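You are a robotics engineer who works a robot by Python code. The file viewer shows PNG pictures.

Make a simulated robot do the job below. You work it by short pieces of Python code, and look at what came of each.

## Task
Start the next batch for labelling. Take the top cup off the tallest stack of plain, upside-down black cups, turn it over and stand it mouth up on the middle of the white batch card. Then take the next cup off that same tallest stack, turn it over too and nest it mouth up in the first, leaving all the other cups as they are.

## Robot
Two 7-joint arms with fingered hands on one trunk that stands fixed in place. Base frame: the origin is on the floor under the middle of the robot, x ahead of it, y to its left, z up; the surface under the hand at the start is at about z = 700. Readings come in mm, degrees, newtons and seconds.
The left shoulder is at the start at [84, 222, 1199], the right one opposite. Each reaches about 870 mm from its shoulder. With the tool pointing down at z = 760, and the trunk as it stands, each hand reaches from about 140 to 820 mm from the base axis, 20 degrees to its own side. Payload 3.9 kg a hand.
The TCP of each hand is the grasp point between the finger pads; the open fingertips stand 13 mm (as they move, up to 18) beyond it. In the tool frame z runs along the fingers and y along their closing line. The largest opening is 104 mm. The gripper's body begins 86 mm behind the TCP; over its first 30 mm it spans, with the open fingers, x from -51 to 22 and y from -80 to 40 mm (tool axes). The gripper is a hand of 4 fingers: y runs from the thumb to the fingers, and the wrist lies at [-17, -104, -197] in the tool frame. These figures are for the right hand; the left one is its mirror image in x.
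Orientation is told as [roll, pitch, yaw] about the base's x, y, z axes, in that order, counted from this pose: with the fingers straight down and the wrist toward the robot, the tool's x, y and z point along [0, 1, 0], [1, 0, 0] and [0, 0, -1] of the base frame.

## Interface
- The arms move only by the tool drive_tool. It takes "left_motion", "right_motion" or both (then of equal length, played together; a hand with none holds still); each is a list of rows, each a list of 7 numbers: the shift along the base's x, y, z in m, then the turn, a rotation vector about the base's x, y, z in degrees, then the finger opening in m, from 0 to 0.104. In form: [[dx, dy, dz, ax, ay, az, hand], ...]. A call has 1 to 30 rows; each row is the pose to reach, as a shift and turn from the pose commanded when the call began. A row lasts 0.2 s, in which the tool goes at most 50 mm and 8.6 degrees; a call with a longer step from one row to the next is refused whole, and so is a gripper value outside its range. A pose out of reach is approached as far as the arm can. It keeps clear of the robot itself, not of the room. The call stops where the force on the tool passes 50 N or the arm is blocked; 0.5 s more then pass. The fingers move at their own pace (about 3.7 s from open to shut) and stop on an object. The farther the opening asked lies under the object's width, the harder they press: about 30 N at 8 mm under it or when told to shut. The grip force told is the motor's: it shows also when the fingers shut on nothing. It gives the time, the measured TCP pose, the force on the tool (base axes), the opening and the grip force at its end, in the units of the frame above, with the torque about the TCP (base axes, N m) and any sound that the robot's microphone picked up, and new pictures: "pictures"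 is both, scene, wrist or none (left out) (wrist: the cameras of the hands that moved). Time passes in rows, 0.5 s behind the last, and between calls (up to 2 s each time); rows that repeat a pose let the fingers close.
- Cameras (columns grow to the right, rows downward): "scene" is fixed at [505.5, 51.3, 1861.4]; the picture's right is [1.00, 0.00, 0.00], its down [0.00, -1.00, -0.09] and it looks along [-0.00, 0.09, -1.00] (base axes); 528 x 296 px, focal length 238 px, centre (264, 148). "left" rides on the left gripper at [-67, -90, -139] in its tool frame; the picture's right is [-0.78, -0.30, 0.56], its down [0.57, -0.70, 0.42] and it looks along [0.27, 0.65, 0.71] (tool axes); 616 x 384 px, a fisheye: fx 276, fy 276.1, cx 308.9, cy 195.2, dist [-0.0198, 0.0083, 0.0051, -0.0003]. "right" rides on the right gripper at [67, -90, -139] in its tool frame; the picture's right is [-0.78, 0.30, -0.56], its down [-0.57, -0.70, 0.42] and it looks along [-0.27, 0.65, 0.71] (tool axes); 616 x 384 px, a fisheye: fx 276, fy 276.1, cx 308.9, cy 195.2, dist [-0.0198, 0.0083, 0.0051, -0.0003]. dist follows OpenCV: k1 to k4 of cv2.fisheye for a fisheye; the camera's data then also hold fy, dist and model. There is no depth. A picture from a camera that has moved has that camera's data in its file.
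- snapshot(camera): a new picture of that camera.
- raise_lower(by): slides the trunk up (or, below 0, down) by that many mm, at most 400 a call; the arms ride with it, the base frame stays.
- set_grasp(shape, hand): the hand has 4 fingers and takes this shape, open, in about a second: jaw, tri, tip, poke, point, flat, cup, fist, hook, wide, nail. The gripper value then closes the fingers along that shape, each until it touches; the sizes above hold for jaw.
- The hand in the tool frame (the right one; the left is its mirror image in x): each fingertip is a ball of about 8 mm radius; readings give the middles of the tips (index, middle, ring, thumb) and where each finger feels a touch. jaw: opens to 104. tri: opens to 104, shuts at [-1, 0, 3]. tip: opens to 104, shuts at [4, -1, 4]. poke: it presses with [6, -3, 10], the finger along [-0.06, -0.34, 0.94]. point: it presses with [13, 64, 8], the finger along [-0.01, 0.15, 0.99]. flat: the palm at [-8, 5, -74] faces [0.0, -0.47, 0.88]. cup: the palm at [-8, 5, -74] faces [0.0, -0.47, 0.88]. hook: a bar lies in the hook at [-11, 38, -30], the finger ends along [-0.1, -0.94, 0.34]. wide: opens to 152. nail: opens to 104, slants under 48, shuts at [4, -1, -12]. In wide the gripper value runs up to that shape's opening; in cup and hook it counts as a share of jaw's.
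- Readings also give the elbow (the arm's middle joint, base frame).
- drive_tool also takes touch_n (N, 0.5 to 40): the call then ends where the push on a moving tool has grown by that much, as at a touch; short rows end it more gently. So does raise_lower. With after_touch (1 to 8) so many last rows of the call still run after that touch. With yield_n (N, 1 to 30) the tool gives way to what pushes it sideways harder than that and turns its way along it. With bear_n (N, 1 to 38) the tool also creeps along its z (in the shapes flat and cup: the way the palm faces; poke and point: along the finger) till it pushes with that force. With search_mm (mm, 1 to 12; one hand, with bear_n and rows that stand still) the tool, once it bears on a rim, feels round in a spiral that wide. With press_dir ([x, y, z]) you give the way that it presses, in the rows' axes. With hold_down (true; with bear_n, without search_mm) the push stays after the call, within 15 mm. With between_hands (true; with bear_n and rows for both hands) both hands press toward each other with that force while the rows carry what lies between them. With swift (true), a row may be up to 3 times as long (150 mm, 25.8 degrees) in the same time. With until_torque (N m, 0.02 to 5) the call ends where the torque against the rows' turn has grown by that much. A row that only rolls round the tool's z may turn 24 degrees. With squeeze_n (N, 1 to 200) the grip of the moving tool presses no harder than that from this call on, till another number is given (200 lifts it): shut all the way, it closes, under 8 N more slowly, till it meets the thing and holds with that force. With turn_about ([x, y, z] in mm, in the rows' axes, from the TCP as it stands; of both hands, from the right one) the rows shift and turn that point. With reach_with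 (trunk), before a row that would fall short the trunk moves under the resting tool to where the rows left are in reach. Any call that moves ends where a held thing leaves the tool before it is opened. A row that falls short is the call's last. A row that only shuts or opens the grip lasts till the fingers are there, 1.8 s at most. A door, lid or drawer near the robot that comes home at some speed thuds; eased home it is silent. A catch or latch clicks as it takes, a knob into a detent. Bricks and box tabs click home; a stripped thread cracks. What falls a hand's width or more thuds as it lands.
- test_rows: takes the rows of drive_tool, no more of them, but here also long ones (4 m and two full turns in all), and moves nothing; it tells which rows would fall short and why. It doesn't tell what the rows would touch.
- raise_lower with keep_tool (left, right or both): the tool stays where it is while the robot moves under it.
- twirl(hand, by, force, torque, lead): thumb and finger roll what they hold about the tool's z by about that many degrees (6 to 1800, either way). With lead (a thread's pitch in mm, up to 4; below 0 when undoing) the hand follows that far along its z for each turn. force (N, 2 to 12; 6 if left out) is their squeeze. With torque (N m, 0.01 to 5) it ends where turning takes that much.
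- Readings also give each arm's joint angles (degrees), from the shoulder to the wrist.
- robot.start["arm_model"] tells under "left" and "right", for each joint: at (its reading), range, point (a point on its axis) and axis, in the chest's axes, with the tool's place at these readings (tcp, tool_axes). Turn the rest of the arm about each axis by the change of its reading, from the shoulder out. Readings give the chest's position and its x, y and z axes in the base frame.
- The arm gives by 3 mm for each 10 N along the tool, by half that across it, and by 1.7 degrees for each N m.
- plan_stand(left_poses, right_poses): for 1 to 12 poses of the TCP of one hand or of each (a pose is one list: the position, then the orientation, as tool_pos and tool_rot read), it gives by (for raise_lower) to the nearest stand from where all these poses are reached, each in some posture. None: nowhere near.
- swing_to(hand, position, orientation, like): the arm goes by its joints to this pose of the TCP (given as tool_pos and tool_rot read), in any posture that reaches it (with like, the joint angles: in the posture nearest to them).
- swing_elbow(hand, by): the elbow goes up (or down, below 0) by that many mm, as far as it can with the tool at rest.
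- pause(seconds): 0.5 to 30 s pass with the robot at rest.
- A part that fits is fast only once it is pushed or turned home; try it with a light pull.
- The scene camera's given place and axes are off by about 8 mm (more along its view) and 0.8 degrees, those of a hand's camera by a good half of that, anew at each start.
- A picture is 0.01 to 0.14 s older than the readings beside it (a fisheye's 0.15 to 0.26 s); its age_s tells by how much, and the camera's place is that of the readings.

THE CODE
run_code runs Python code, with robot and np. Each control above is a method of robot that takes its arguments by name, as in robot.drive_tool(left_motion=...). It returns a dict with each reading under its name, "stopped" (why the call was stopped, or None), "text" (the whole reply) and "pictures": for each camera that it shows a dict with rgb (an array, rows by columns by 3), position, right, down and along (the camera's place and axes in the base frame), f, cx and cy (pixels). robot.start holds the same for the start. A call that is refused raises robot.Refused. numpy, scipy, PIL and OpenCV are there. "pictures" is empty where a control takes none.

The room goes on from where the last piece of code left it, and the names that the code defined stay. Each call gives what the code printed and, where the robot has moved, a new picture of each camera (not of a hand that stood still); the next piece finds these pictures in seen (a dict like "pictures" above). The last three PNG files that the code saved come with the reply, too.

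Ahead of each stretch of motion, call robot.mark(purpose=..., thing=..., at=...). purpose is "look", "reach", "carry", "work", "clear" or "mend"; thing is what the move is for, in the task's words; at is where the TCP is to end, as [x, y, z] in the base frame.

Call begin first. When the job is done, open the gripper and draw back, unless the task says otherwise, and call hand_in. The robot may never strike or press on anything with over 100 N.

Request:
begin()

```text
The code runs in /workdir/runs/start0.
clock: 0.0
left_tool_pos: [471.1, 381.7, 1316.1]
left_tool_rot: [0.0, 0.0, -0.1]
left_wrist_force: [0.2, -0.2, 0.4]
left_moment: [0.0, 0.04, 0.02]
left_width: 103.4
left_grasp_force: 0.0
left_shape: jaw
left_fingertips: [[-12.3, 58.9, 3.2], [10.6, 59.5, 2.9], [35.0, 60.0, -0.3], [-0.5, -59.5, 0.9]]
left_joint angles: [41.7, 93.6, 9.6, 110.5, 94.7, -102.1, 32.3]
left_elbow: [148.0, 501.5, 1256.5]
right_tool_pos: [596.0, -122.9, 1185.2]
right_tool_rot: [0.0, 0.0, 0.0]
right_wrist_force: [0.1, -0.5, -1.1]
right_moment: [-0.01, 0.02, 0.01]
right_width: 103.9
right_grasp_force: 0.1
right_shape: jaw
right_fingertips: [[11.7, 59.0, 2.8], [-10.8, 60.4, 4.3], [-35.2, 58.9, 0.8], [0.0, -60.2, 0.9]]
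right_joint angles: [64.7, 44.4, -29.2, 110.9, 51.3, -108.2, 54.7]
right_elbow: [339.8, -358.5, 1155.1]
trunk travel left (down, up): [-646.0, 294.0]
chest position: [-0.3, -0.3, 1193.8]
chest axes: [[1.0, -0.0002, -0.0002], [0.0002, 1.0, -0.0001], [0.0002, 0.0001, 1.0]]
at 0 s; pictures: scene, right, left
```

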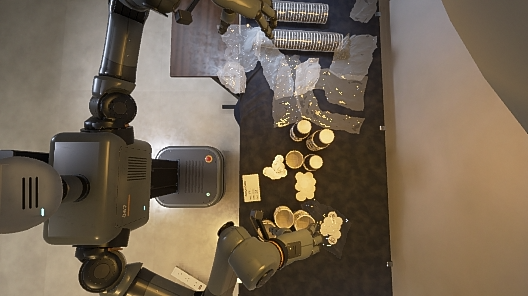

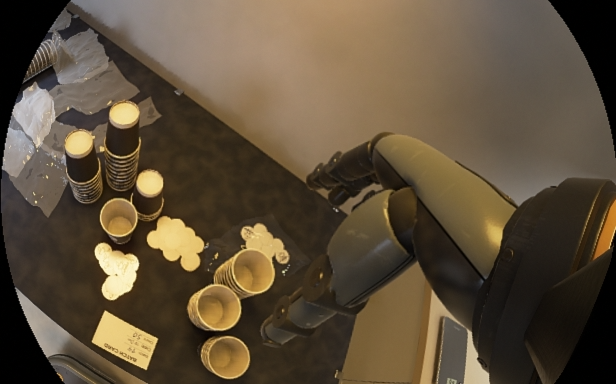

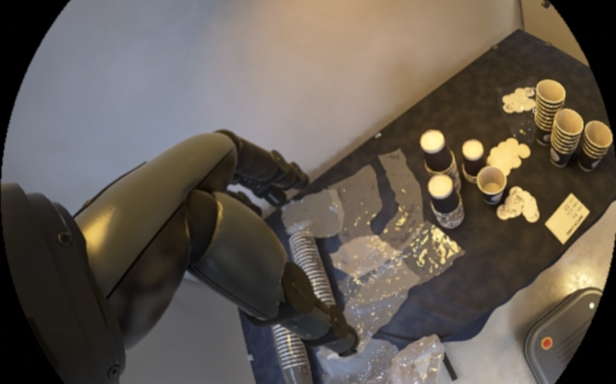

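```python
from PIL import Image
import cv2
P=robot.start['pictures']
for k,v in P.items():
    print(k,{a:b for a,b in v.items() if a!='rgb'})
def crop(p,box,s,name):
    im=Image.fromarray(np.asarray(p['rgb']).astype('uint8')).crop(box)
    im=im.resize((im.width*s,im.height*s),Image.BICUBIC); im.save(name)
crop(P['scene'],(230,100,370,250),7,'a.png')
crop(P['right'],(40,80,300,384),4,'b.png')
crop(P['left'],(400,60,616,260),5,'c.png')
print(robot.start['arm_model'])
print(robot.start.keys())
```

```text
scene {'position': array([ 505.5,   51.3, 1861.4]), 'right': array([1.    , 0.0013, 0.    ]), 'down': array([ 0.0013, -0.9958, -0.092 ]), 'along': array([-1.000e-04,  9.200e-02, -9.958e-01]), 'f': 238.5, 'cx': 264.0, 'cy': 148.0, 'age_s': 0.132}
right {'position': array([ 508.4,  -56.7, 1326.3]), 'right': array([ 0.2944, -0.7777,  0.5554]), 'down': array([-0.7029, -0.57  , -0.4256]), 'along': array([ 0.6475, -0.2651, -0.7145]), 'f': 276.0, 'cx': 308.9, 'cy': 195.2, 'fy': 276.1, 'dist': array([-0.0198,  0.0083,  0.0051, -0.0003]), 'model': 'fisheye', 'age_s': 0.2}
left {'position': array([ 382. ,  313.1, 1456.3]), 'right': array([-0.2979, -0.7758, -0.5563]), 'down': array([-0.7015,  0.5731, -0.4236]), 'along': array([ 0.6475,  0.264 , -0.7149]), 'f': 276.0, 'cx': 308.9, 'cy': 195.2, 'fy': 276.1, 'dist': array([-0.0198,  0.0083,  0.0051, -0.0003]), 'model': 'fisheye', 'age_s': 0.187}
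{'left': {'at': [41.67, 93.64, 9.64, 110.48, 94.7, -102.08, 32.34], 'range': [[-66.0, 170.0], [-23.0, 147.0], [-147.0, 147.0], [2.0, 144.0], [-164.0, 164.0], [-115.0, 115.0], [-172.0, 172.0]], 'point': [[69.8, 153.4, 0.1], [83.4, 221.4, 5.1], [97.0, 306.5, 15.5], [147.2, 499.2, 62.3], [216.3, 467.5, 146.0], [366.3, 398.3, 319.8], [399.4, 398.3, 275.9]], 'axis': [[0.0001, -0.9553, -0.2956], [0.7469, -0.1965, 0.6353], [-0.1558, -0.9805, -0.1202], [0.7624, -0.042, -0.6457], [-0.5339, 0.5231, -0.6644], [-0.4269, -0.8449, -0.3222], [-0.6019, -0.0003, 0.7985]], 'slides': [False, False, False, False, False, False, False], 'tcp': [470.8, 381.6, 123.2], 'tool_axes': [[-0.0002, 1.0, 0.0003], [1.0, 0.0002, 0.0002], [0.0002, 0.0003, -1.0]]}, 'right': {'at': [64.7, 44.41, -29.23, 110.88, 51.34, -108.22, 54.67], 'range': [[-66.0, 170.0], [-23.0, 147.0], [-147.0, 147.0], [2.0, 144.0], [-164.0, 164.0], [-115.0, 115.0], [-172.0, 172.0]], 'point': [[69.8, -153.6, 0.1], [88.4, -219.7, 11.3], [158.1, -267.3, -8.5], [338.0, -360.1, -38.7], [393.8, -284.2, 24.0], [491.9, -140.3, 188.7], [525.0, -140.3, 144.8]], 'axis': [[-0.0001, -0.9554, 0.2954], [-0.4273, -0.2671, -0.8638], [0.804, -0.5493, -0.2279], [-0.1522, -0.5605, 0.814], [0.2505, 0.7749, 0.5804], [0.6515, -0.5784, 0.491], [0.6019, 0.0, -0.7986]], 'slides': [False, False, False, False, False, False, False], 'tcp': [596.4, -123.5, -7.8], 'tool_axes': [[0.0001, 1.0, 0.0001], [1.0, -0.0001, 0.0001], [0.0001, 0.0001, -1.0]]}}
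dict_keys(['stopped', 'text', 'clock', 'left_tool_pos', 'left_tool_rot', 'left_wrist_force', 'left_moment', 'left_width', 'left_grasp_force', 'left_shape', 'left_fingertips', 'left_joint angles', 'left_elbow', 'right_tool_pos', 'right_tool_rot', 'right_wrist_force', 'right_moment', 'right_width', 'right_grasp_force', 'right_shape', 'right_fingertips', 'right_joint angles', 'right_elbow', 'trunk travel left (down, up)', 'chest position', 'chest axes', 'pictures', 'arm_model'])
at 0 s; pictures: a.png, b.png, c.png
```

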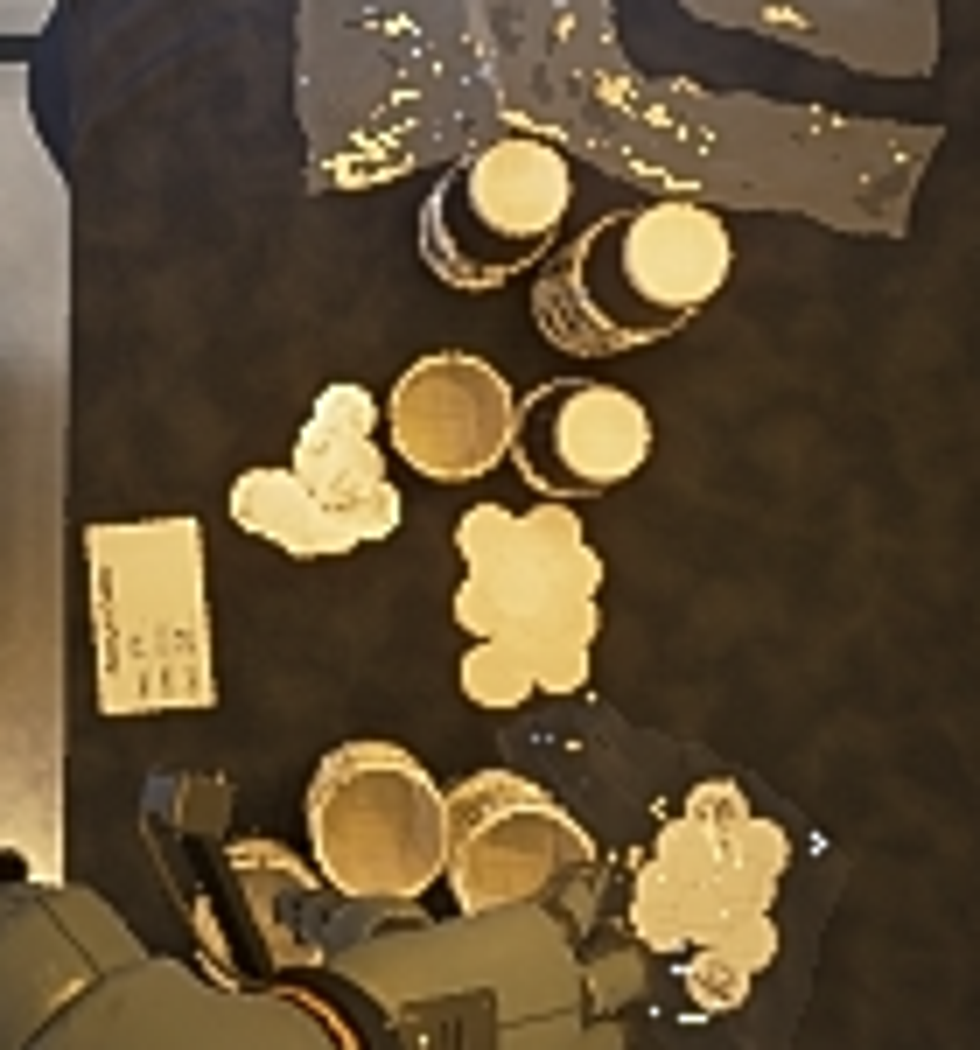

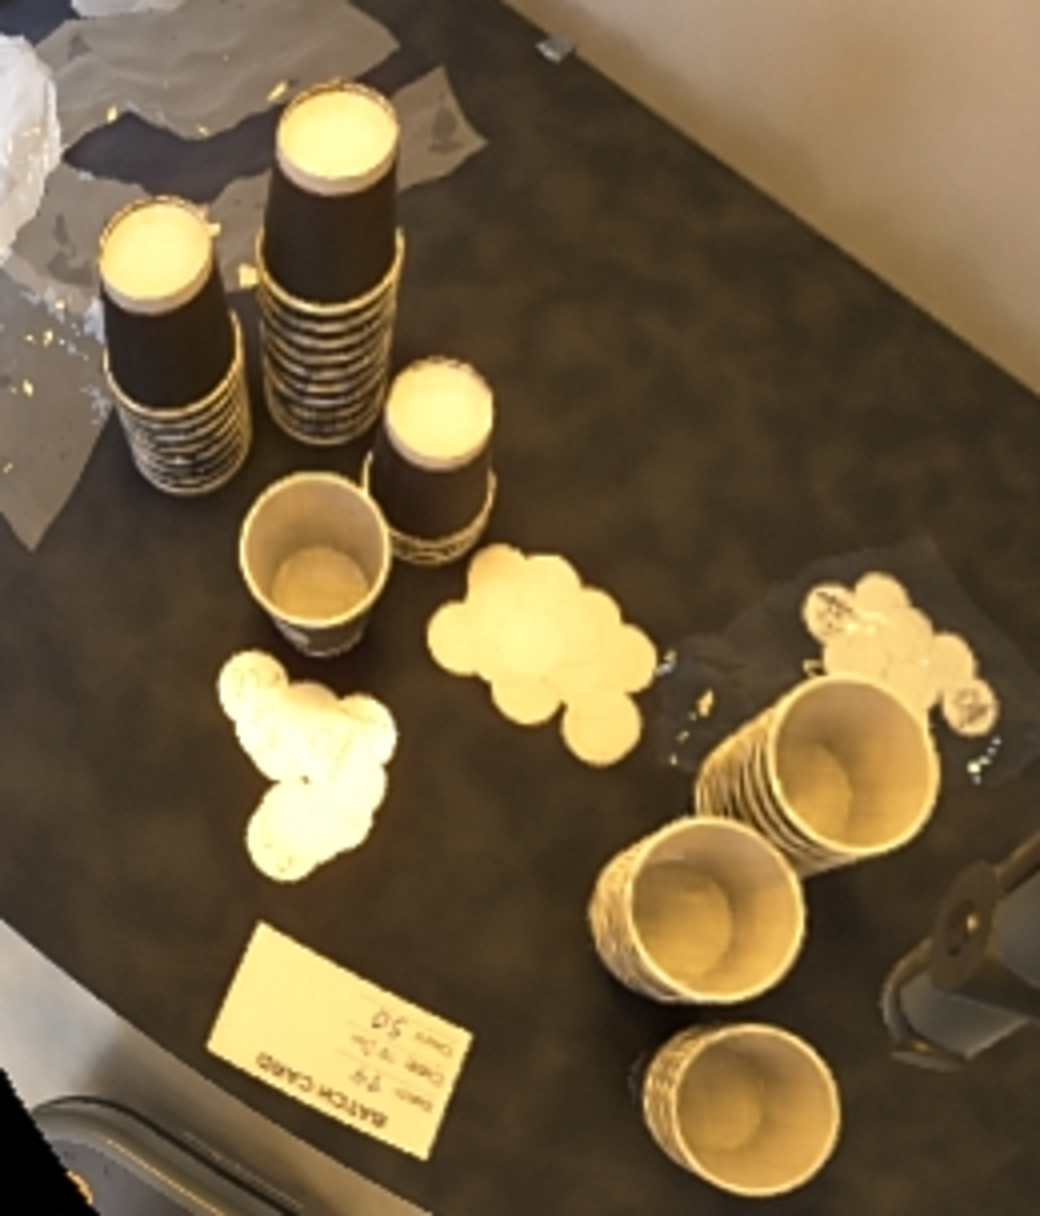

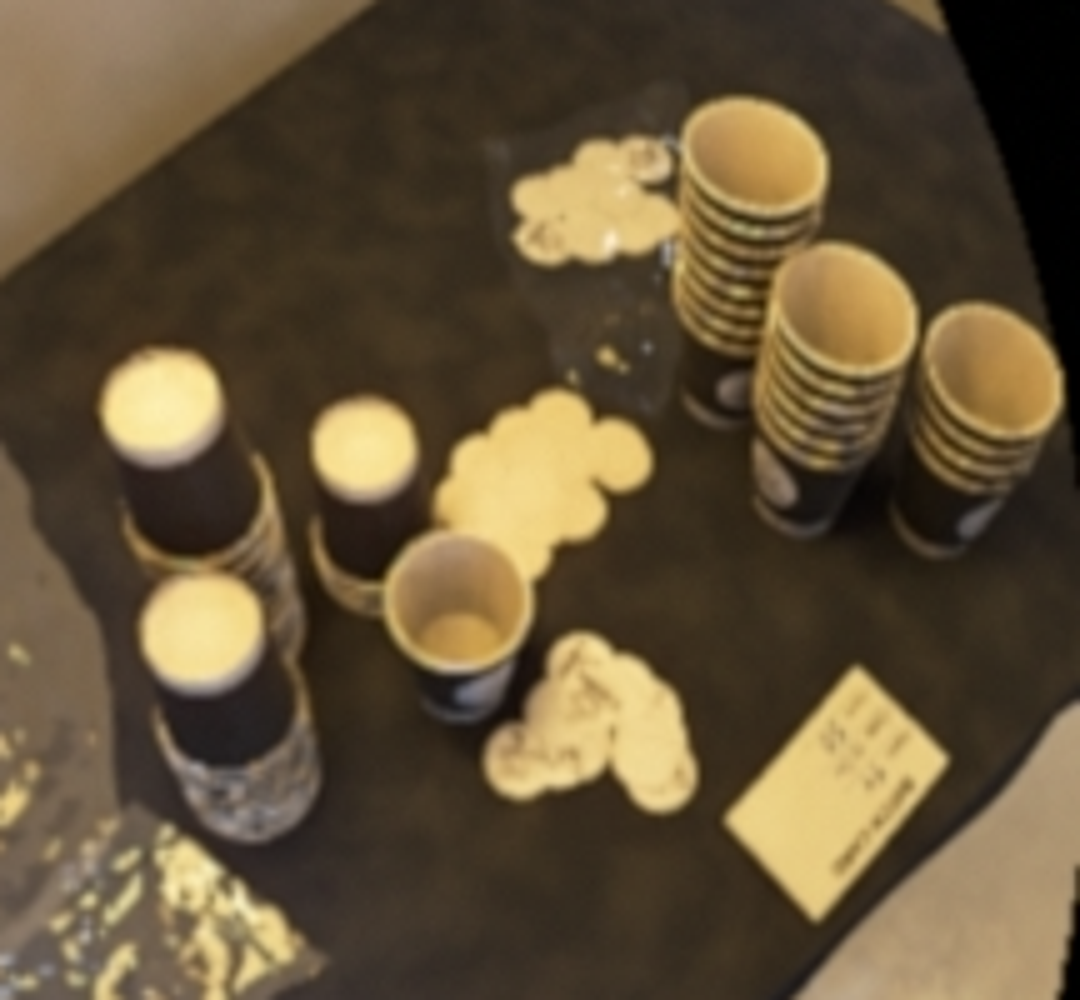

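```python
from scipy.spatial.transform import Rotation as Rot
from scipy.optimize import least_squares
np.set_printoptions(precision=2,suppress=True,linewidth=160)
def ray(p,u,v):
    x=(u-p['cx'])/p['f']; y=(v-p['cy'])/p.get('fy',p['f'])
    if p.get('model')=='fisheye':
        td=np.hypot(x,y); t=td; k=p['dist']
        for _ in range(20): t=td/(1+k[0]*t**2+k[1]*t**4+k[2]*t**6+k[3]*t**8)
        d=np.array([x/td*np.sin(t),y/td*np.sin(t),np.cos(t)])
    else:
        d=np.array([x,y,1.]); d/=np.linalg.norm(d)
    return np.array(p['position'],float), d[0]*np.array(p['right'])+d[1]*np.array(p['down'])+d[2]*np.array(p['along'])
def proj(p,X):
    X=np.atleast_2d(X)-p['position']
    x=X@p['right'];y=X@p['down'];z=X@p['along']
    if p.get('model')=='fisheye':
        r=np.hypot(x,y)+1e-9; t=np.arctan2(r,z);k=p['dist']
        td=t*(1+k[0]*t**2+k[1]*t**4+k[2]*t**6+k[3]*t**8)
        return np.c_[p['cx']+p['f']*td*x/r,p['cy']+p['fy']*td*y/r]
    return np.c_[p['cx']+p['f']*x/z,p['cy']+p['f']*y/z]
def tri(obs):
    A=np.zeros((3,3));b=np.zeros(3);R=[]
    for p,u,v in obs:
        o,d=ray(p,u,v);d/=np.linalg.norm(d);M=np.eye(3)-np.outer(d,d);A+=M;b+=M@o;R.append((M,o))
    X=np.linalg.solve(A,b)
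    return X,[round(float(np.linalg.norm(M@(X-o))),1) for M,o in R]
def onz(p,u,v,z):
    o,d=ray(p,u,v);return o+d*(z-o[2])/d[2]
S=lambda X,Y:(P['scene'],230+X/7-.5,100+Y/7-.5)
Rr=lambda X,Y:(P['right'],40+X/4-.5,80+Y/4-.5)
L=lambda X,Y:(P['left'],400+X/5-.5,60+Y/5-.5)
pts={'A top':[S(677,254),Rr(338,130),L(162,398)],
'B top':[S(520,187),Rr(157,247),L(202,627)],
'C top':[S(603,435),Rr(440,407),L(365,442)],
'single':[S(451,416),Rr(316,548),L(458,602)],
'card1':[S(84,523),Rr(207,1047),L(724,820)],
'card2':[S(198,516),Rr(261,921),L(724,820)],
'card3':[S(217,706),Rr(474,1034),L(858,664)],
'card4':[S(101,715),Rr(427,1161),L(949,761)],
'U1':[S(380,835),Rr(718,910),L(845,308)],
'U2':[Rr(853,768),L(754,157)],
'U3':[Rr(757,1108),L(990,372)],
'sticker':[S(497,672),Rr(602,727),L(618,456)],
}
pts['card1'][2]=L(817,923)
for k,o in pts.items():
    print(k,*tri(o), tri(o[-2:]))
```

```text
A top [754.51 175.67 944.75] [11.4, 9.2, 4.0] (array([764.68, 172.28, 936.16]), [0.9, 0.9])
B top [678.21 223.09 891.74] [12.2, 9.6, 3.0] (array([686.66, 220.17, 883.68]), [1.0, 1.0])
C top [733.38  79.94 838.68] [9.9, 8.7, 3.1] (array([743.05,  75.3 , 826.96]), [0.5, 0.5])
single [646.02  92.49 805.6 ] [11.3, 9.6, 2.3] (array([654.11,  87.81, 794.15]), [1.0, 1.0])
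card1 [408.97  21.19 724.49] [14.3, 11.7, 3.8] (array([413.53,  14.2 , 713.84]), [3.6, 3.6])
card2 [484.16  27.42 725.38] [12.0, 9.8, 2.5] (array([488.89,  21.29, 714.5 ]), [2.1, 2.1])
card3 [496.01 -95.21 732.31] [8.8, 8.5, 0.7] (array([ 500.25, -102.1 ,  719.92]), [2.6, 2.6])
card4 [ 420.96 -102.57  725.99] [11.2, 9.8, 1.7] (array([ 425.14, -109.73,  714.06]), [2.7, 2.7])
U1 [ 590.31 -143.72  899.24] [7.4, 7.6, 2.5] (array([ 597.83, -152.89,  884.58]), [1.0, 1.0])
U2 [ 673.92 -170.04  916.18] [1.3, 1.3] (array([ 673.92, -170.04,  916.18]), [1.3, 1.3])
U3 [ 530.9  -212.36  851.89] [1.9, 1.9] (array([ 530.9 , -212.36,  851.89]), [1.9, 1.9])
sticker [680.59 -74.07 736.14] [9.0, 9.1, 1.7] (array([689.95, -83.29, 717.43]), [0.0, 0.0])
at 0 s; pictures: none, as the robot has not moved
```

```python
def adj(p,e):
    q=dict(p);B=np.c_[p['right'],p['down'],p['along']]
    q['position']=np.array(p['position'])+B@e[:3]
    B2=B@Rot.from_rotvec(np.radians(e[3:6])).as_matrix()
    q['right'],q['down'],q['along']=B2.T
    return q
names=list(pts);cams=['scene','right','left']
def cname(p): return [c for c in cams if P[c] is p][0]
def res(x,zs=10):
    E={c:x[6*i:6*i+6] for i,c in enumerate(cams)};zt=x[18];X=x[19:].reshape(-1,3);r=[]
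    Q={c:adj(P[c],E[c]) for c in cams}
    for n,Xi in zip(names,X):
        for p,u,v in pts[n]: r+=list((proj(Q[cname(p)],Xi)[0]-[u,v])/0.4)
        if n.startswith('card') or n=='sticker': r.append((Xi[2]-zt-1)/0.7)
    r+=list(E['scene']/[5,5,9,.5,.5,.5])
    for c in cams[1:]: r+=list(E[c]/[3,3,4,.3,.3,.3])
    r.append((zt-700)/zs)
    return np.array(r)
x0=np.r_[np.zeros(18),700,np.concatenate([tri(pts[n])[0] for n in names])]
for zs in (30,3):
    s=least_squares(res,x0,args=(zs,));print(s.cost,s.x[:18].reshape(3,6),s.x[18])
    sd=np.sqrt(np.diag(np.linalg.inv(s.jac.T@s.jac)))
    for n,X,d in zip(names,s.x[19:].reshape(-1,3),sd[19:].reshape(-1,3)):print(n,X,d)
E={c:s.x[6*i:6*i+6] for i,c in enumerate(cams)}
def avg(cam,n=6):
    ps=[robot.snapshot(camera=cam) for _ in range(n)]
    ps=[p['pictures'][cam] for p in ps]
    q=dict(ps[-1]);q['rgb']=np.mean([p['rgb'] for p in ps],0);return q
P0={c:avg(c,4) for c in cams}
for c in cams: print(P0[c]['position'],P0[c]['along'])
crop(P0['right'],(55,90,175,255),8,'a.png')
crop(P0['left'],(405,120,525,235),8,'b.png')
crop(P0['scene'],(0,0,528,296),3,'c.png')
```

```text
12.220770677344438 [[ 5.5   1.16 -4.27 -0.48  0.37  0.03]
 [ 0.78  0.23 -5.3   0.11 -0.04 -0.25]
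 [ 1.34  1.54  3.75 -0.01 -0.15  0.37]] 700.7869305031447
A top [762.42 175.99 935.17] [4.75 2.91 6.29]
B top [684.24 223.93 883.03] [4.25 3.05 6.97]
C top [743.39  78.51 820.94] [4.9  3.12 7.88]
single [653.63  91.26 787.63] [4.2  3.08 8.28]
card1 [410.35  16.63 701.87] [3.42 3.42 9.47]
card2 [487.11  23.53 701.88] [3.48 3.4  9.47]
card3 [ 499.43 -103.81  701.84] [3.56 4.24 9.49]
card4 [ 422.14 -110.45  701.57] [3.47 4.29 9.49]
U1 [ 599.62 -156.85  868.52] [3.74 4.34 7.72]
U2 [ 678.33 -175.14  899.99] [4.51 4.63 7.71]
U3 [ 531.14 -219.67  832.18] [3.49 5.25 8.61]
sticker [692.94 -83.54 701.78] [4.85 4.16 9.5 ]
12.223885496450809 [[ 5.53  1.15 -4.51 -0.49  0.37  0.03]
 [ 0.78  0.3  -5.15  0.11 -0.04 -0.25]
 [ 1.3   1.6   3.76 -0.02 -0.15  0.37]] 700.0719599172932
A top [762.67 176.03 934.74] [3.49 2.87 3.21]
B top [684.45 224.   882.54] [3.36 2.9  3.36]
C top [743.65  78.48 820.39] [3.62 3.09 3.7 ]
single [653.82  91.24 787.04] [3.42 3.07 3.7 ]
card1 [410.35  16.54 701.15] [3.42 3.24 2.95]
card2 [487.17  23.45 701.17] [3.39 3.24 2.95]
card3 [ 499.51 -104.    701.12] [3.45 3.47 2.95]
card4 [ 422.15 -110.65  700.86] [3.47 3.48 2.95]
U1 [ 599.78 -157.08  867.98] [3.21 3.29 3.63]
U2 [ 678.56 -175.39  899.47] [3.49 3.43 3.93]
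U3 [ 531.24 -219.97  831.58] [3.27 3.7  4.13]
sticker [693.18 -83.71 701.06] [3.74 3.53 2.96]
[ 505.5   51.3 1861.4] [-0.    0.09 -1.  ]
[ 508.4  -56.7 1326.3] [ 0.65 -0.27 -0.71]
[ 382.   313.1 1456.3] [ 0.65  0.26 -0.71]
at 0 s; pictures: a.png, b.png, c.png
```

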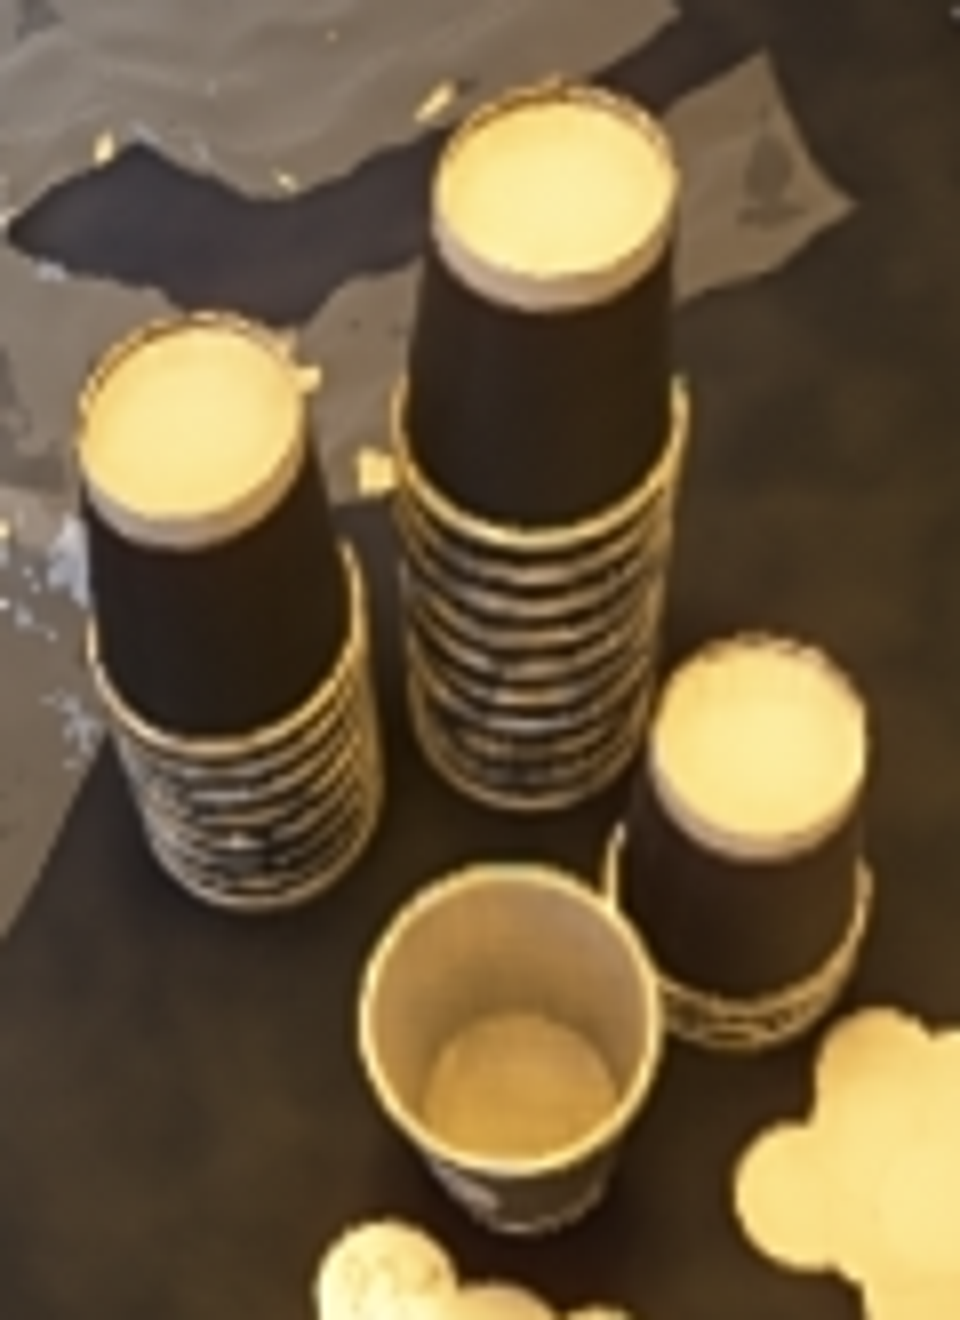

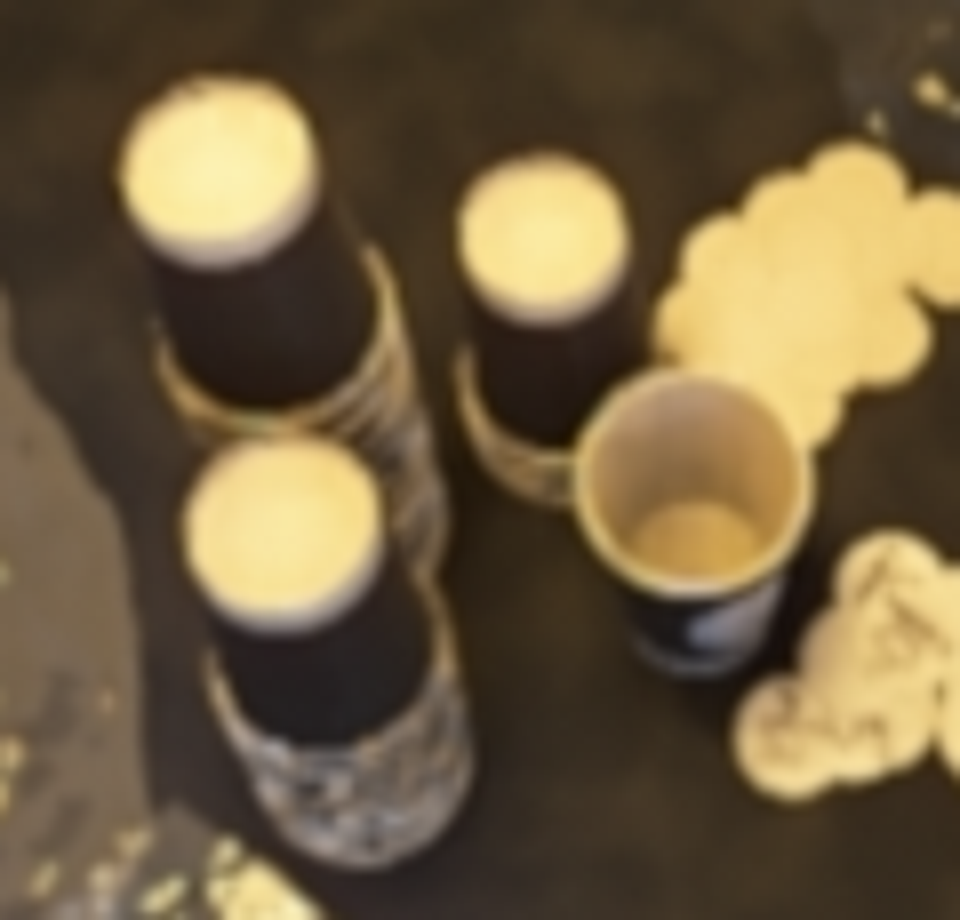

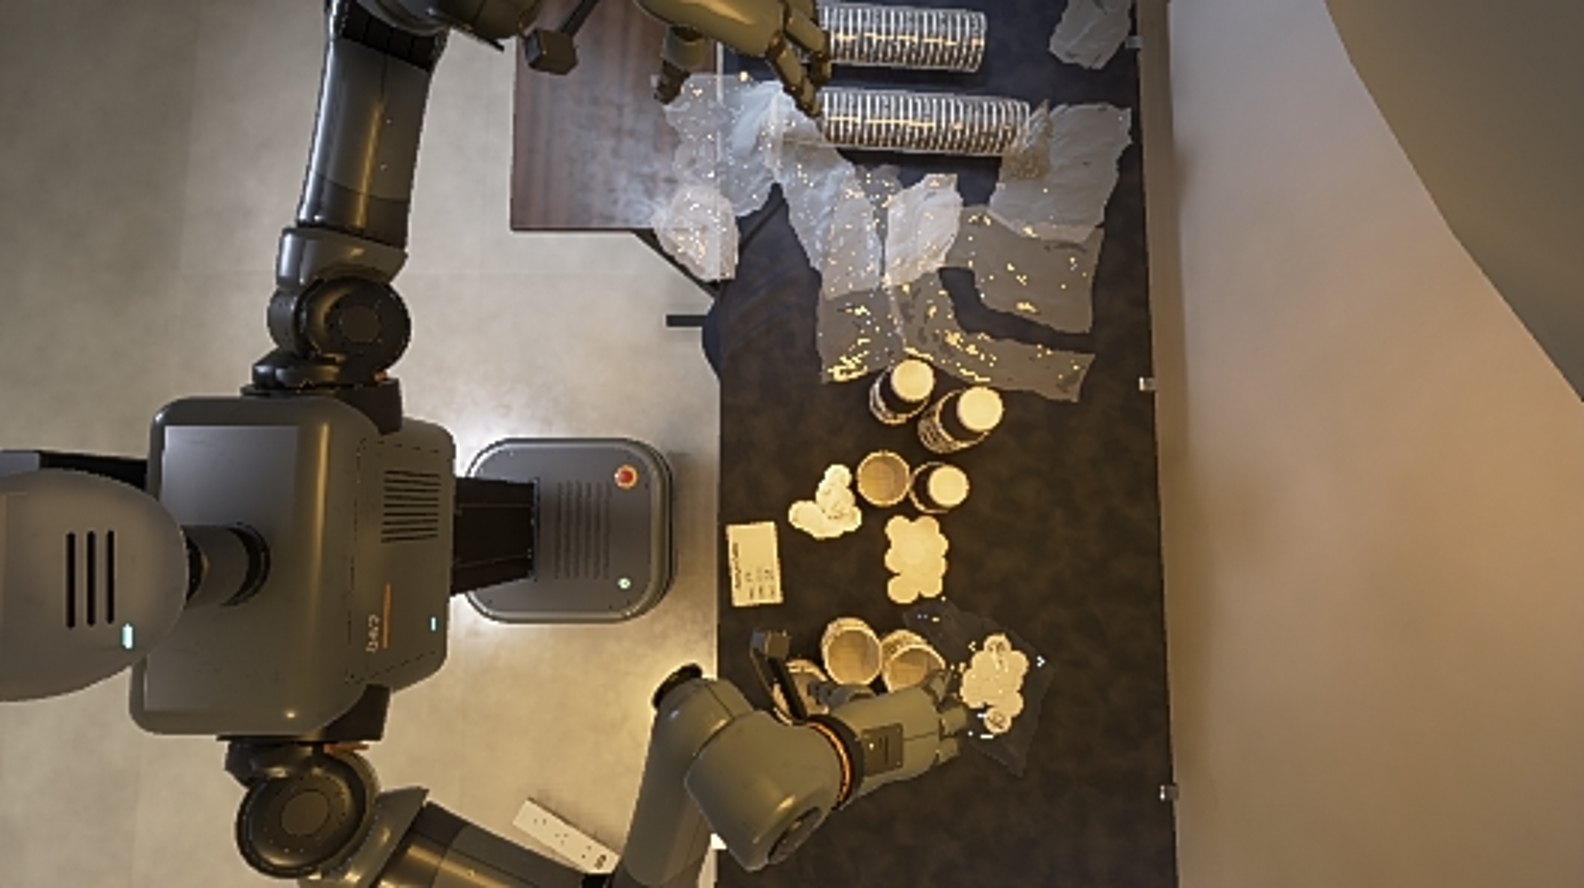

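```python
from PIL import ImageDraw
def circ(c,r,ax=(0,0,1),n=72):
    ax=np.array(ax,float);ax/=np.linalg.norm(ax);a=np.cross(ax,[0.3,1,0.2]);a/=np.linalg.norm(a);b=np.cross(ax,a)
    t=np.linspace(0,2*np.pi,n)
    return np.array(c)+r*(np.outer(np.cos(t),a)+np.outer(np.sin(t),b))
def over(p,box,s,curves,name,gamma=1):
    a=(255*(np.asarray(p['rgb'])/255.)**gamma).astype('uint8')
    im=Image.fromarray(a).crop(box);im=im.resize((im.width*s,im.height*s),Image.BICUBIC);d=ImageDraw.Draw(im)
    for C in curves:
        uv=(proj(p,C)+.5-box[:2])*s
        for u,v in uv:d.ellipse([u-1.5,v-1.5,u+1.5,v+1.5],fill=(0,255,255))
    im.save(name)
Q={c:adj(P0[c],E[c]) for c in cams}
cv=[circ((762.7,176,936),27.5),circ((762.7,176,846),39),circ((762.7,176,701),39),circ((653.8,91.2,789),39),circ((653.8,91.2,700),27.5),circ((684.5,224,884),27.5),circ((684.5,224,794),39),circ((684.5,224,701),39)]
over(Q['right'],(55,90,175,255),8,cv,'a.png');over(Q['left'],(405,120,525,235),8,cv,'b.png');over(Q['scene'],(275,110,345,180),12,cv,'c.png')
```

```text
at 0 s; pictures: a.png, b.png, c.png
```

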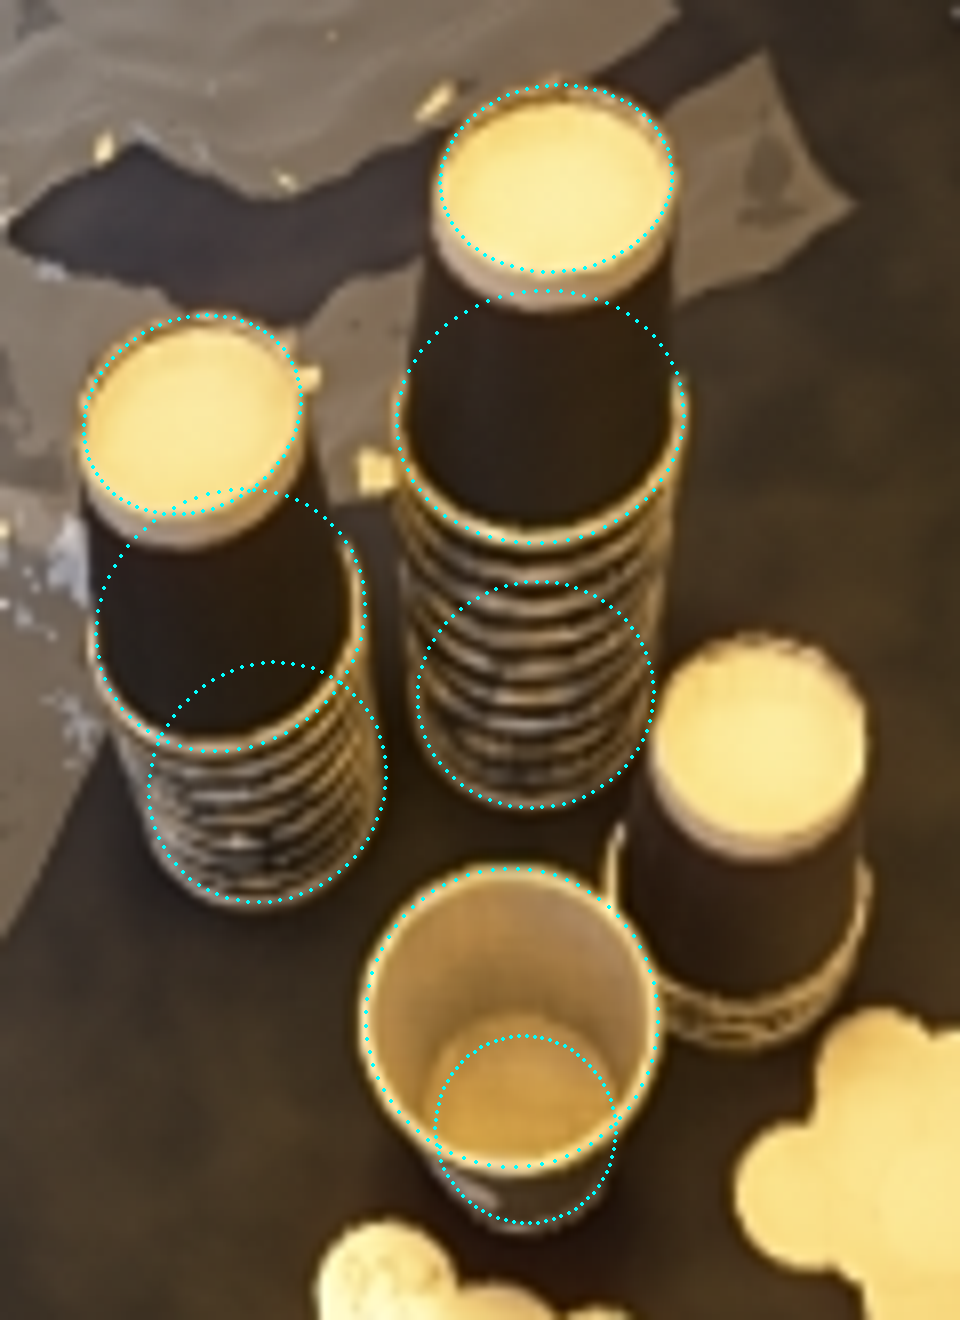

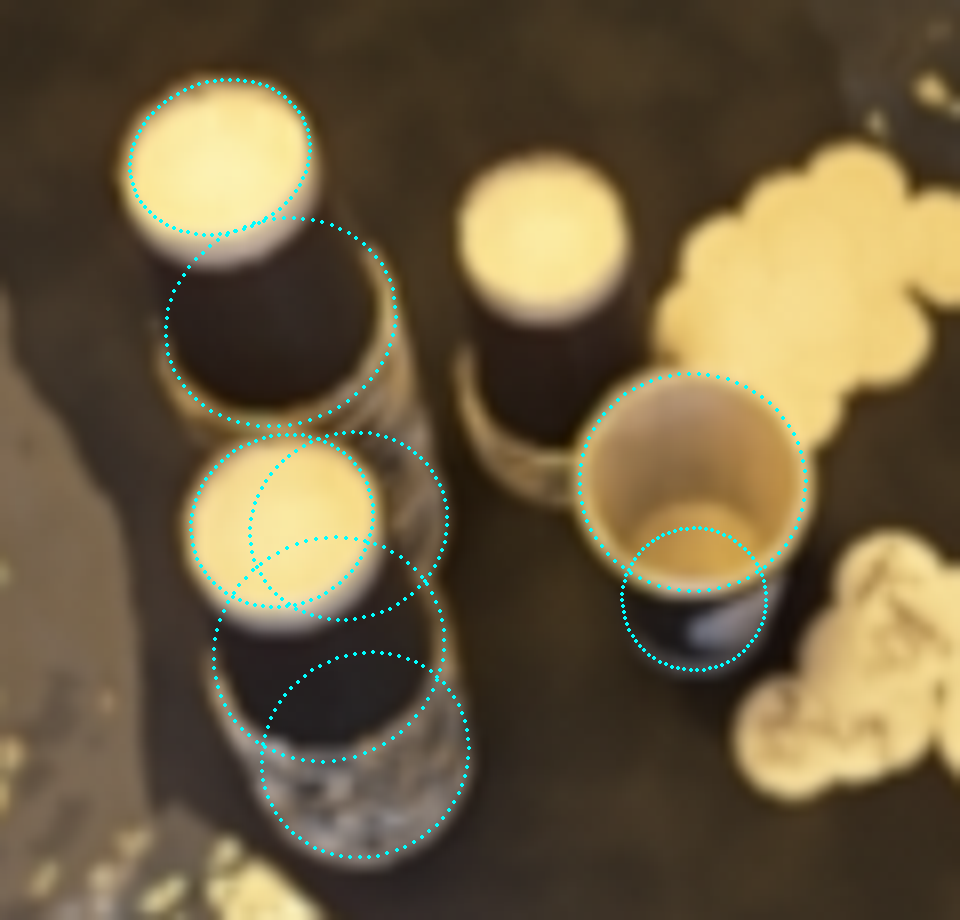

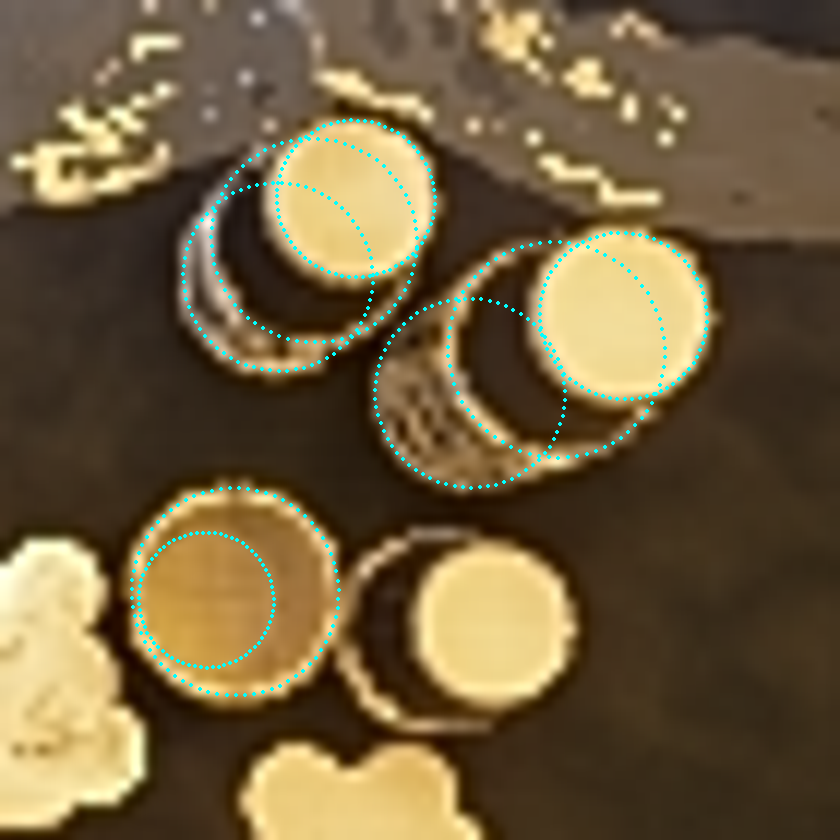

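```python
from scipy.spatial.transform import Slerp
R0=np.array([[0,1,0],[1,0,0],[0,0,-1.]]).T
def RR(rpy): return Rot.from_euler('xyz',rpy,degrees=True)
def toolR(rpy): return RR(rpy).as_matrix()@R0
cmd={h:dict(p=np.array(robot.start[h+'_tool_pos'],float),r=RR(robot.start[h+'_tool_rot']),w=104.) for h in('left','right')}
def path(h,ctrl,rpy=None,w=None,n=10,rspan=(0,1),wspan=(0,1),ease=0.25,start=None):
    """Bezier from the commanded pose through control points; trapezoid timing"""
    c=start or cmd[h];C=np.array([c['p']]+[np.array(q,float) for q in ctrl])
    from scipy.special import comb
    t=np.linspace(0,1,400);m=len(C)-1
    B=sum(comb(m,i)*np.outer(t**i*(1-t)**(m-i),C[i]) for i in range(m+1))
    d=np.r_[0,np.cumsum(np.linalg.norm(np.diff(B,axis=0),axis=1))];d=d/d[-1] if d[-1]>1e-6 else t
    v=np.clip(np.minimum(t,1-t)/ease,0,1)*.85+.15;sv=np.cumsum(v)-v[0];sv/=sv[-1]
    f=lambda u:np.interp(u,t,sv)
    r1=c['r'] if rpy is None else (rpy if isinstance(rpy,Rot) else RR(rpy));dr=(r1*c['r'].inv()).as_rotvec();w1=c['w'] if w is None else w
    out=[]
    for k in range(1,n+1):
        u=k/n;s=f(u)
        out.append(dict(p=np.array([np.interp(s,d,B[:,i]) for i in range(3)]),r=Rot.from_rotvec(dr*f((u-rspan[0])/(rspan[1]-rspan[0])))*c['r'],w=c['w']+(w1-c['w'])*np.clip((u-wspan[0])/(wspan[1]-wspan[0]),0,1)))
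    return out
def rows(h,ps):
    c=cmd[h]
    return [[float(x) for x in (*((q['p']-c['p'])/1000),*(q['r']*c['r'].inv()).as_rotvec(degrees=True),q['w']/1000)] for q in ps]
def steps(h,ps):
    a=[cmd[h]]+ps
    return max(np.linalg.norm(x['p']-y['p']) for x,y in zip(a,a[1:])),max(np.degrees((x['r']*y['r'].inv()).magnitude()) for x,y in zip(a,a[1:]))
def test(**k): print(robot.test_rows(**{h+'_motion':rows(h,ps) for h,ps in k.items()})['text'])
last=robot.start
def go(left=None,right=None,**k):
    global last
    m={h:ps for h,ps in(('left',left),('right',right)) if ps}
    last=robot.drive_tool(**{h+'_motion':rows(h,ps) for h,ps in m.items()},**k)
    for h,ps in m.items():
        cmd[h]=dict(ps[-1])
        if last['stopped']: cmd[h].update(p=np.array(last[h+'_tool_pos'],float),r=RR(last[h+'_tool_rot']))
    print(last['text']);return last
K=lambda p,r,w=104:dict(p=np.array(p,float),r=RR(r),w=w)
LP=[K((763,176,990),(0,0,0)),K((763,176,900),(0,0,0)),K((763,176,1020),(0,0,0)),K((560,80,1030),(-90,0,0)),K((560,80,1030),(-90,0,0)),K((560,140,1030),(-90,0,0)),K((763,176,990),(0,0,0))]
RP=[K(cmd['right']['p'],(0,0,0))]*3+[K((560,-50,1030),(90,0,0)),K((560,15,1030),(90,0,0)),K((455,-44,900),(0,0,0)),K((455,-44,785),(0,0,0))]
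test(left=LP,right=RP)
print(robot.plan_stand(left_poses=[[763,176,1020,0,0,0],[763,176,900,0,0,0],[560,80,1030,-90,0,0]],right_poses=[[560,15,1030,90,0,0],[455,-44,785,0,0,0]]))
```

```text
every row is in reach
left fingertips at the last pose, as now bent (base frame): [[822.0, 164.0, 988.0], [823.0, 187.0, 987.0], [823.0, 211.0, 991.0], [703.0, 176.0, 990.0]]
right fingertips at the last pose, as now bent (base frame): [[515.0, -32.0, 782.0], [516.0, -55.0, 781.0], [515.0, -79.0, 785.0], [396.0, -44.0, 784.0]]
{'stopped': None, 'text': 'by: 0.0', 'by': 0.0, 'pictures': {}}
at 0 s; pictures: scene
```

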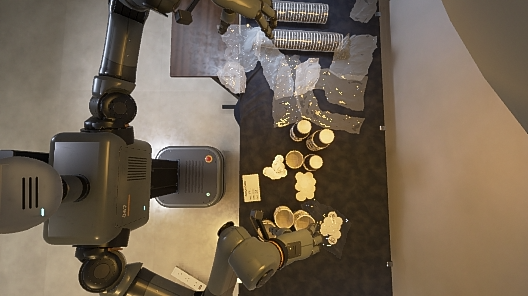

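```python
robot.mark(purpose='reach',thing='top cup of the tallest stack of plain black cups',at=[763,176,918])
print(robot.set_grasp(shape='tri',hand='left')['text'])
ps=path('left',[(763,176,1130),(763,176,980)],(0,0,0),w=84,n=15);print(steps('left',ps))
go(left=ps)
P1=avg('left',3);r1=last
cv=[circ((762.7,176,936),28),circ((762.7,176,846),40),circ((762.7,176,701),40),circ((653.8,91.2,790),40),circ((684.5,224,884),28),circ((684.5,224,794),40),circ((743.6,78.5,822),28)]
over(adj(P1,E['left']),(220,110,520,350),4,cv,'a.png',.7)
```

```text
clock: 0.9
left_tool_pos: [470.9, 381.8, 1316.2]
left_tool_rot: [0.0, 0.0, -0.1]
left_wrist_force: [0.2, 0.0, -0.1]
left_moment: [0.02, 0.03, -0.01]
left_width: 103.5
left_grasp_force: 0.1
left_shape: tri
left_fingertips: [[-12.3, 58.9, 3.2], [10.6, 59.5, 2.9], [30.4, -7.9, -49.4], [-0.5, -59.5, 0.9]]
left_joint angles: [41.7, 93.6, 9.6, 110.5, 94.7, -102.1, 32.3]
left_elbow: [148.5, 501.2, 1255.7]
right_tool_pos: [596.0, -122.7, 1185.2]
right_tool_rot: [0.0, 0.0, 0.0]
right_wrist_force: [1.5, 0.3, -0.2]
right_moment: [0.0, -0.01, 0.02]
right_width: 103.9
right_grasp_force: 0.1
right_shape: jaw
right_fingertips: [[11.7, 59.0, 2.8], [-10.8, 60.4, 4.3], [-35.2, 58.9, 0.8], [0.0, -60.2, 0.9]]
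right_joint angles: [64.7, 44.4, -29.2, 110.9, 51.3, -108.2, 54.7]
right_elbow: [339.8, -358.5, 1155.1]
trunk travel left (down, up): [-646.0, 294.0]
chest position: [-0.3, -0.3, 1193.8]
chest axes: [[1.0, 0.0001, -0.0001], [-0.0001, 1.0, -0.0001], [0.0001, 0.0001, 1.0]]
(np.float64(43.12235803996883), np.float64(0.008465651512740499))
clock: 4.4
left_tool_pos: [763.8, 174.5, 981.0]
left_tool_rot: [0.0, 0.1, -0.1]
left_wrist_force: [0.0, -0.2, -0.4]
left_moment: [-0.04, -0.03, 0.03]
left_width: 85.9
left_grasp_force: 0.0
left_shape: tri
left_fingertips: [[-11.0, 49.6, 4.6], [10.7, 49.9, 4.6], [30.3, -6.7, -54.1], [0.0, -50.0, 3.5]]
left_joint angles: [64.0, 40.7, -52.6, 72.6, 47.7, -66.7, 43.3]
left_elbow: [343.1, 340.0, 1137.0]
right_tool_pos: [596.3, -122.8, 1185.0]
right_tool_rot: [0.0, 0.0, 0.0]
right_wrist_force: [-0.7, 1.3, 0.8]
right_moment: [-0.01, -0.03, -0.02]
right_width: 103.9
right_grasp_force: 0.2
right_shape: jaw
right_fingertips: [[11.7, 59.0, 2.8], [-10.8, 60.4, 4.3], [-35.2, 58.9, 0.8], [0.0, -60.2, 0.9]]
right_joint angles: [64.7, 44.4, -29.2, 110.8, 51.3, -108.2, 54.7]
right_elbow: [339.8, -358.5, 1155.1]
left joints allow a turn about the tool's z of: [60.0, -70.0]
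trunk travel left (down, up): [-646.0, 294.0]
chest position: [-0.2, -0.4, 1193.5]
chest axes: [[1.0, 0.0001, -0.0003], [-0.0001, 1.0, 0.0], [0.0003, 0.0, 1.0]]
at 4 s; pictures: scene, left, a.png
```

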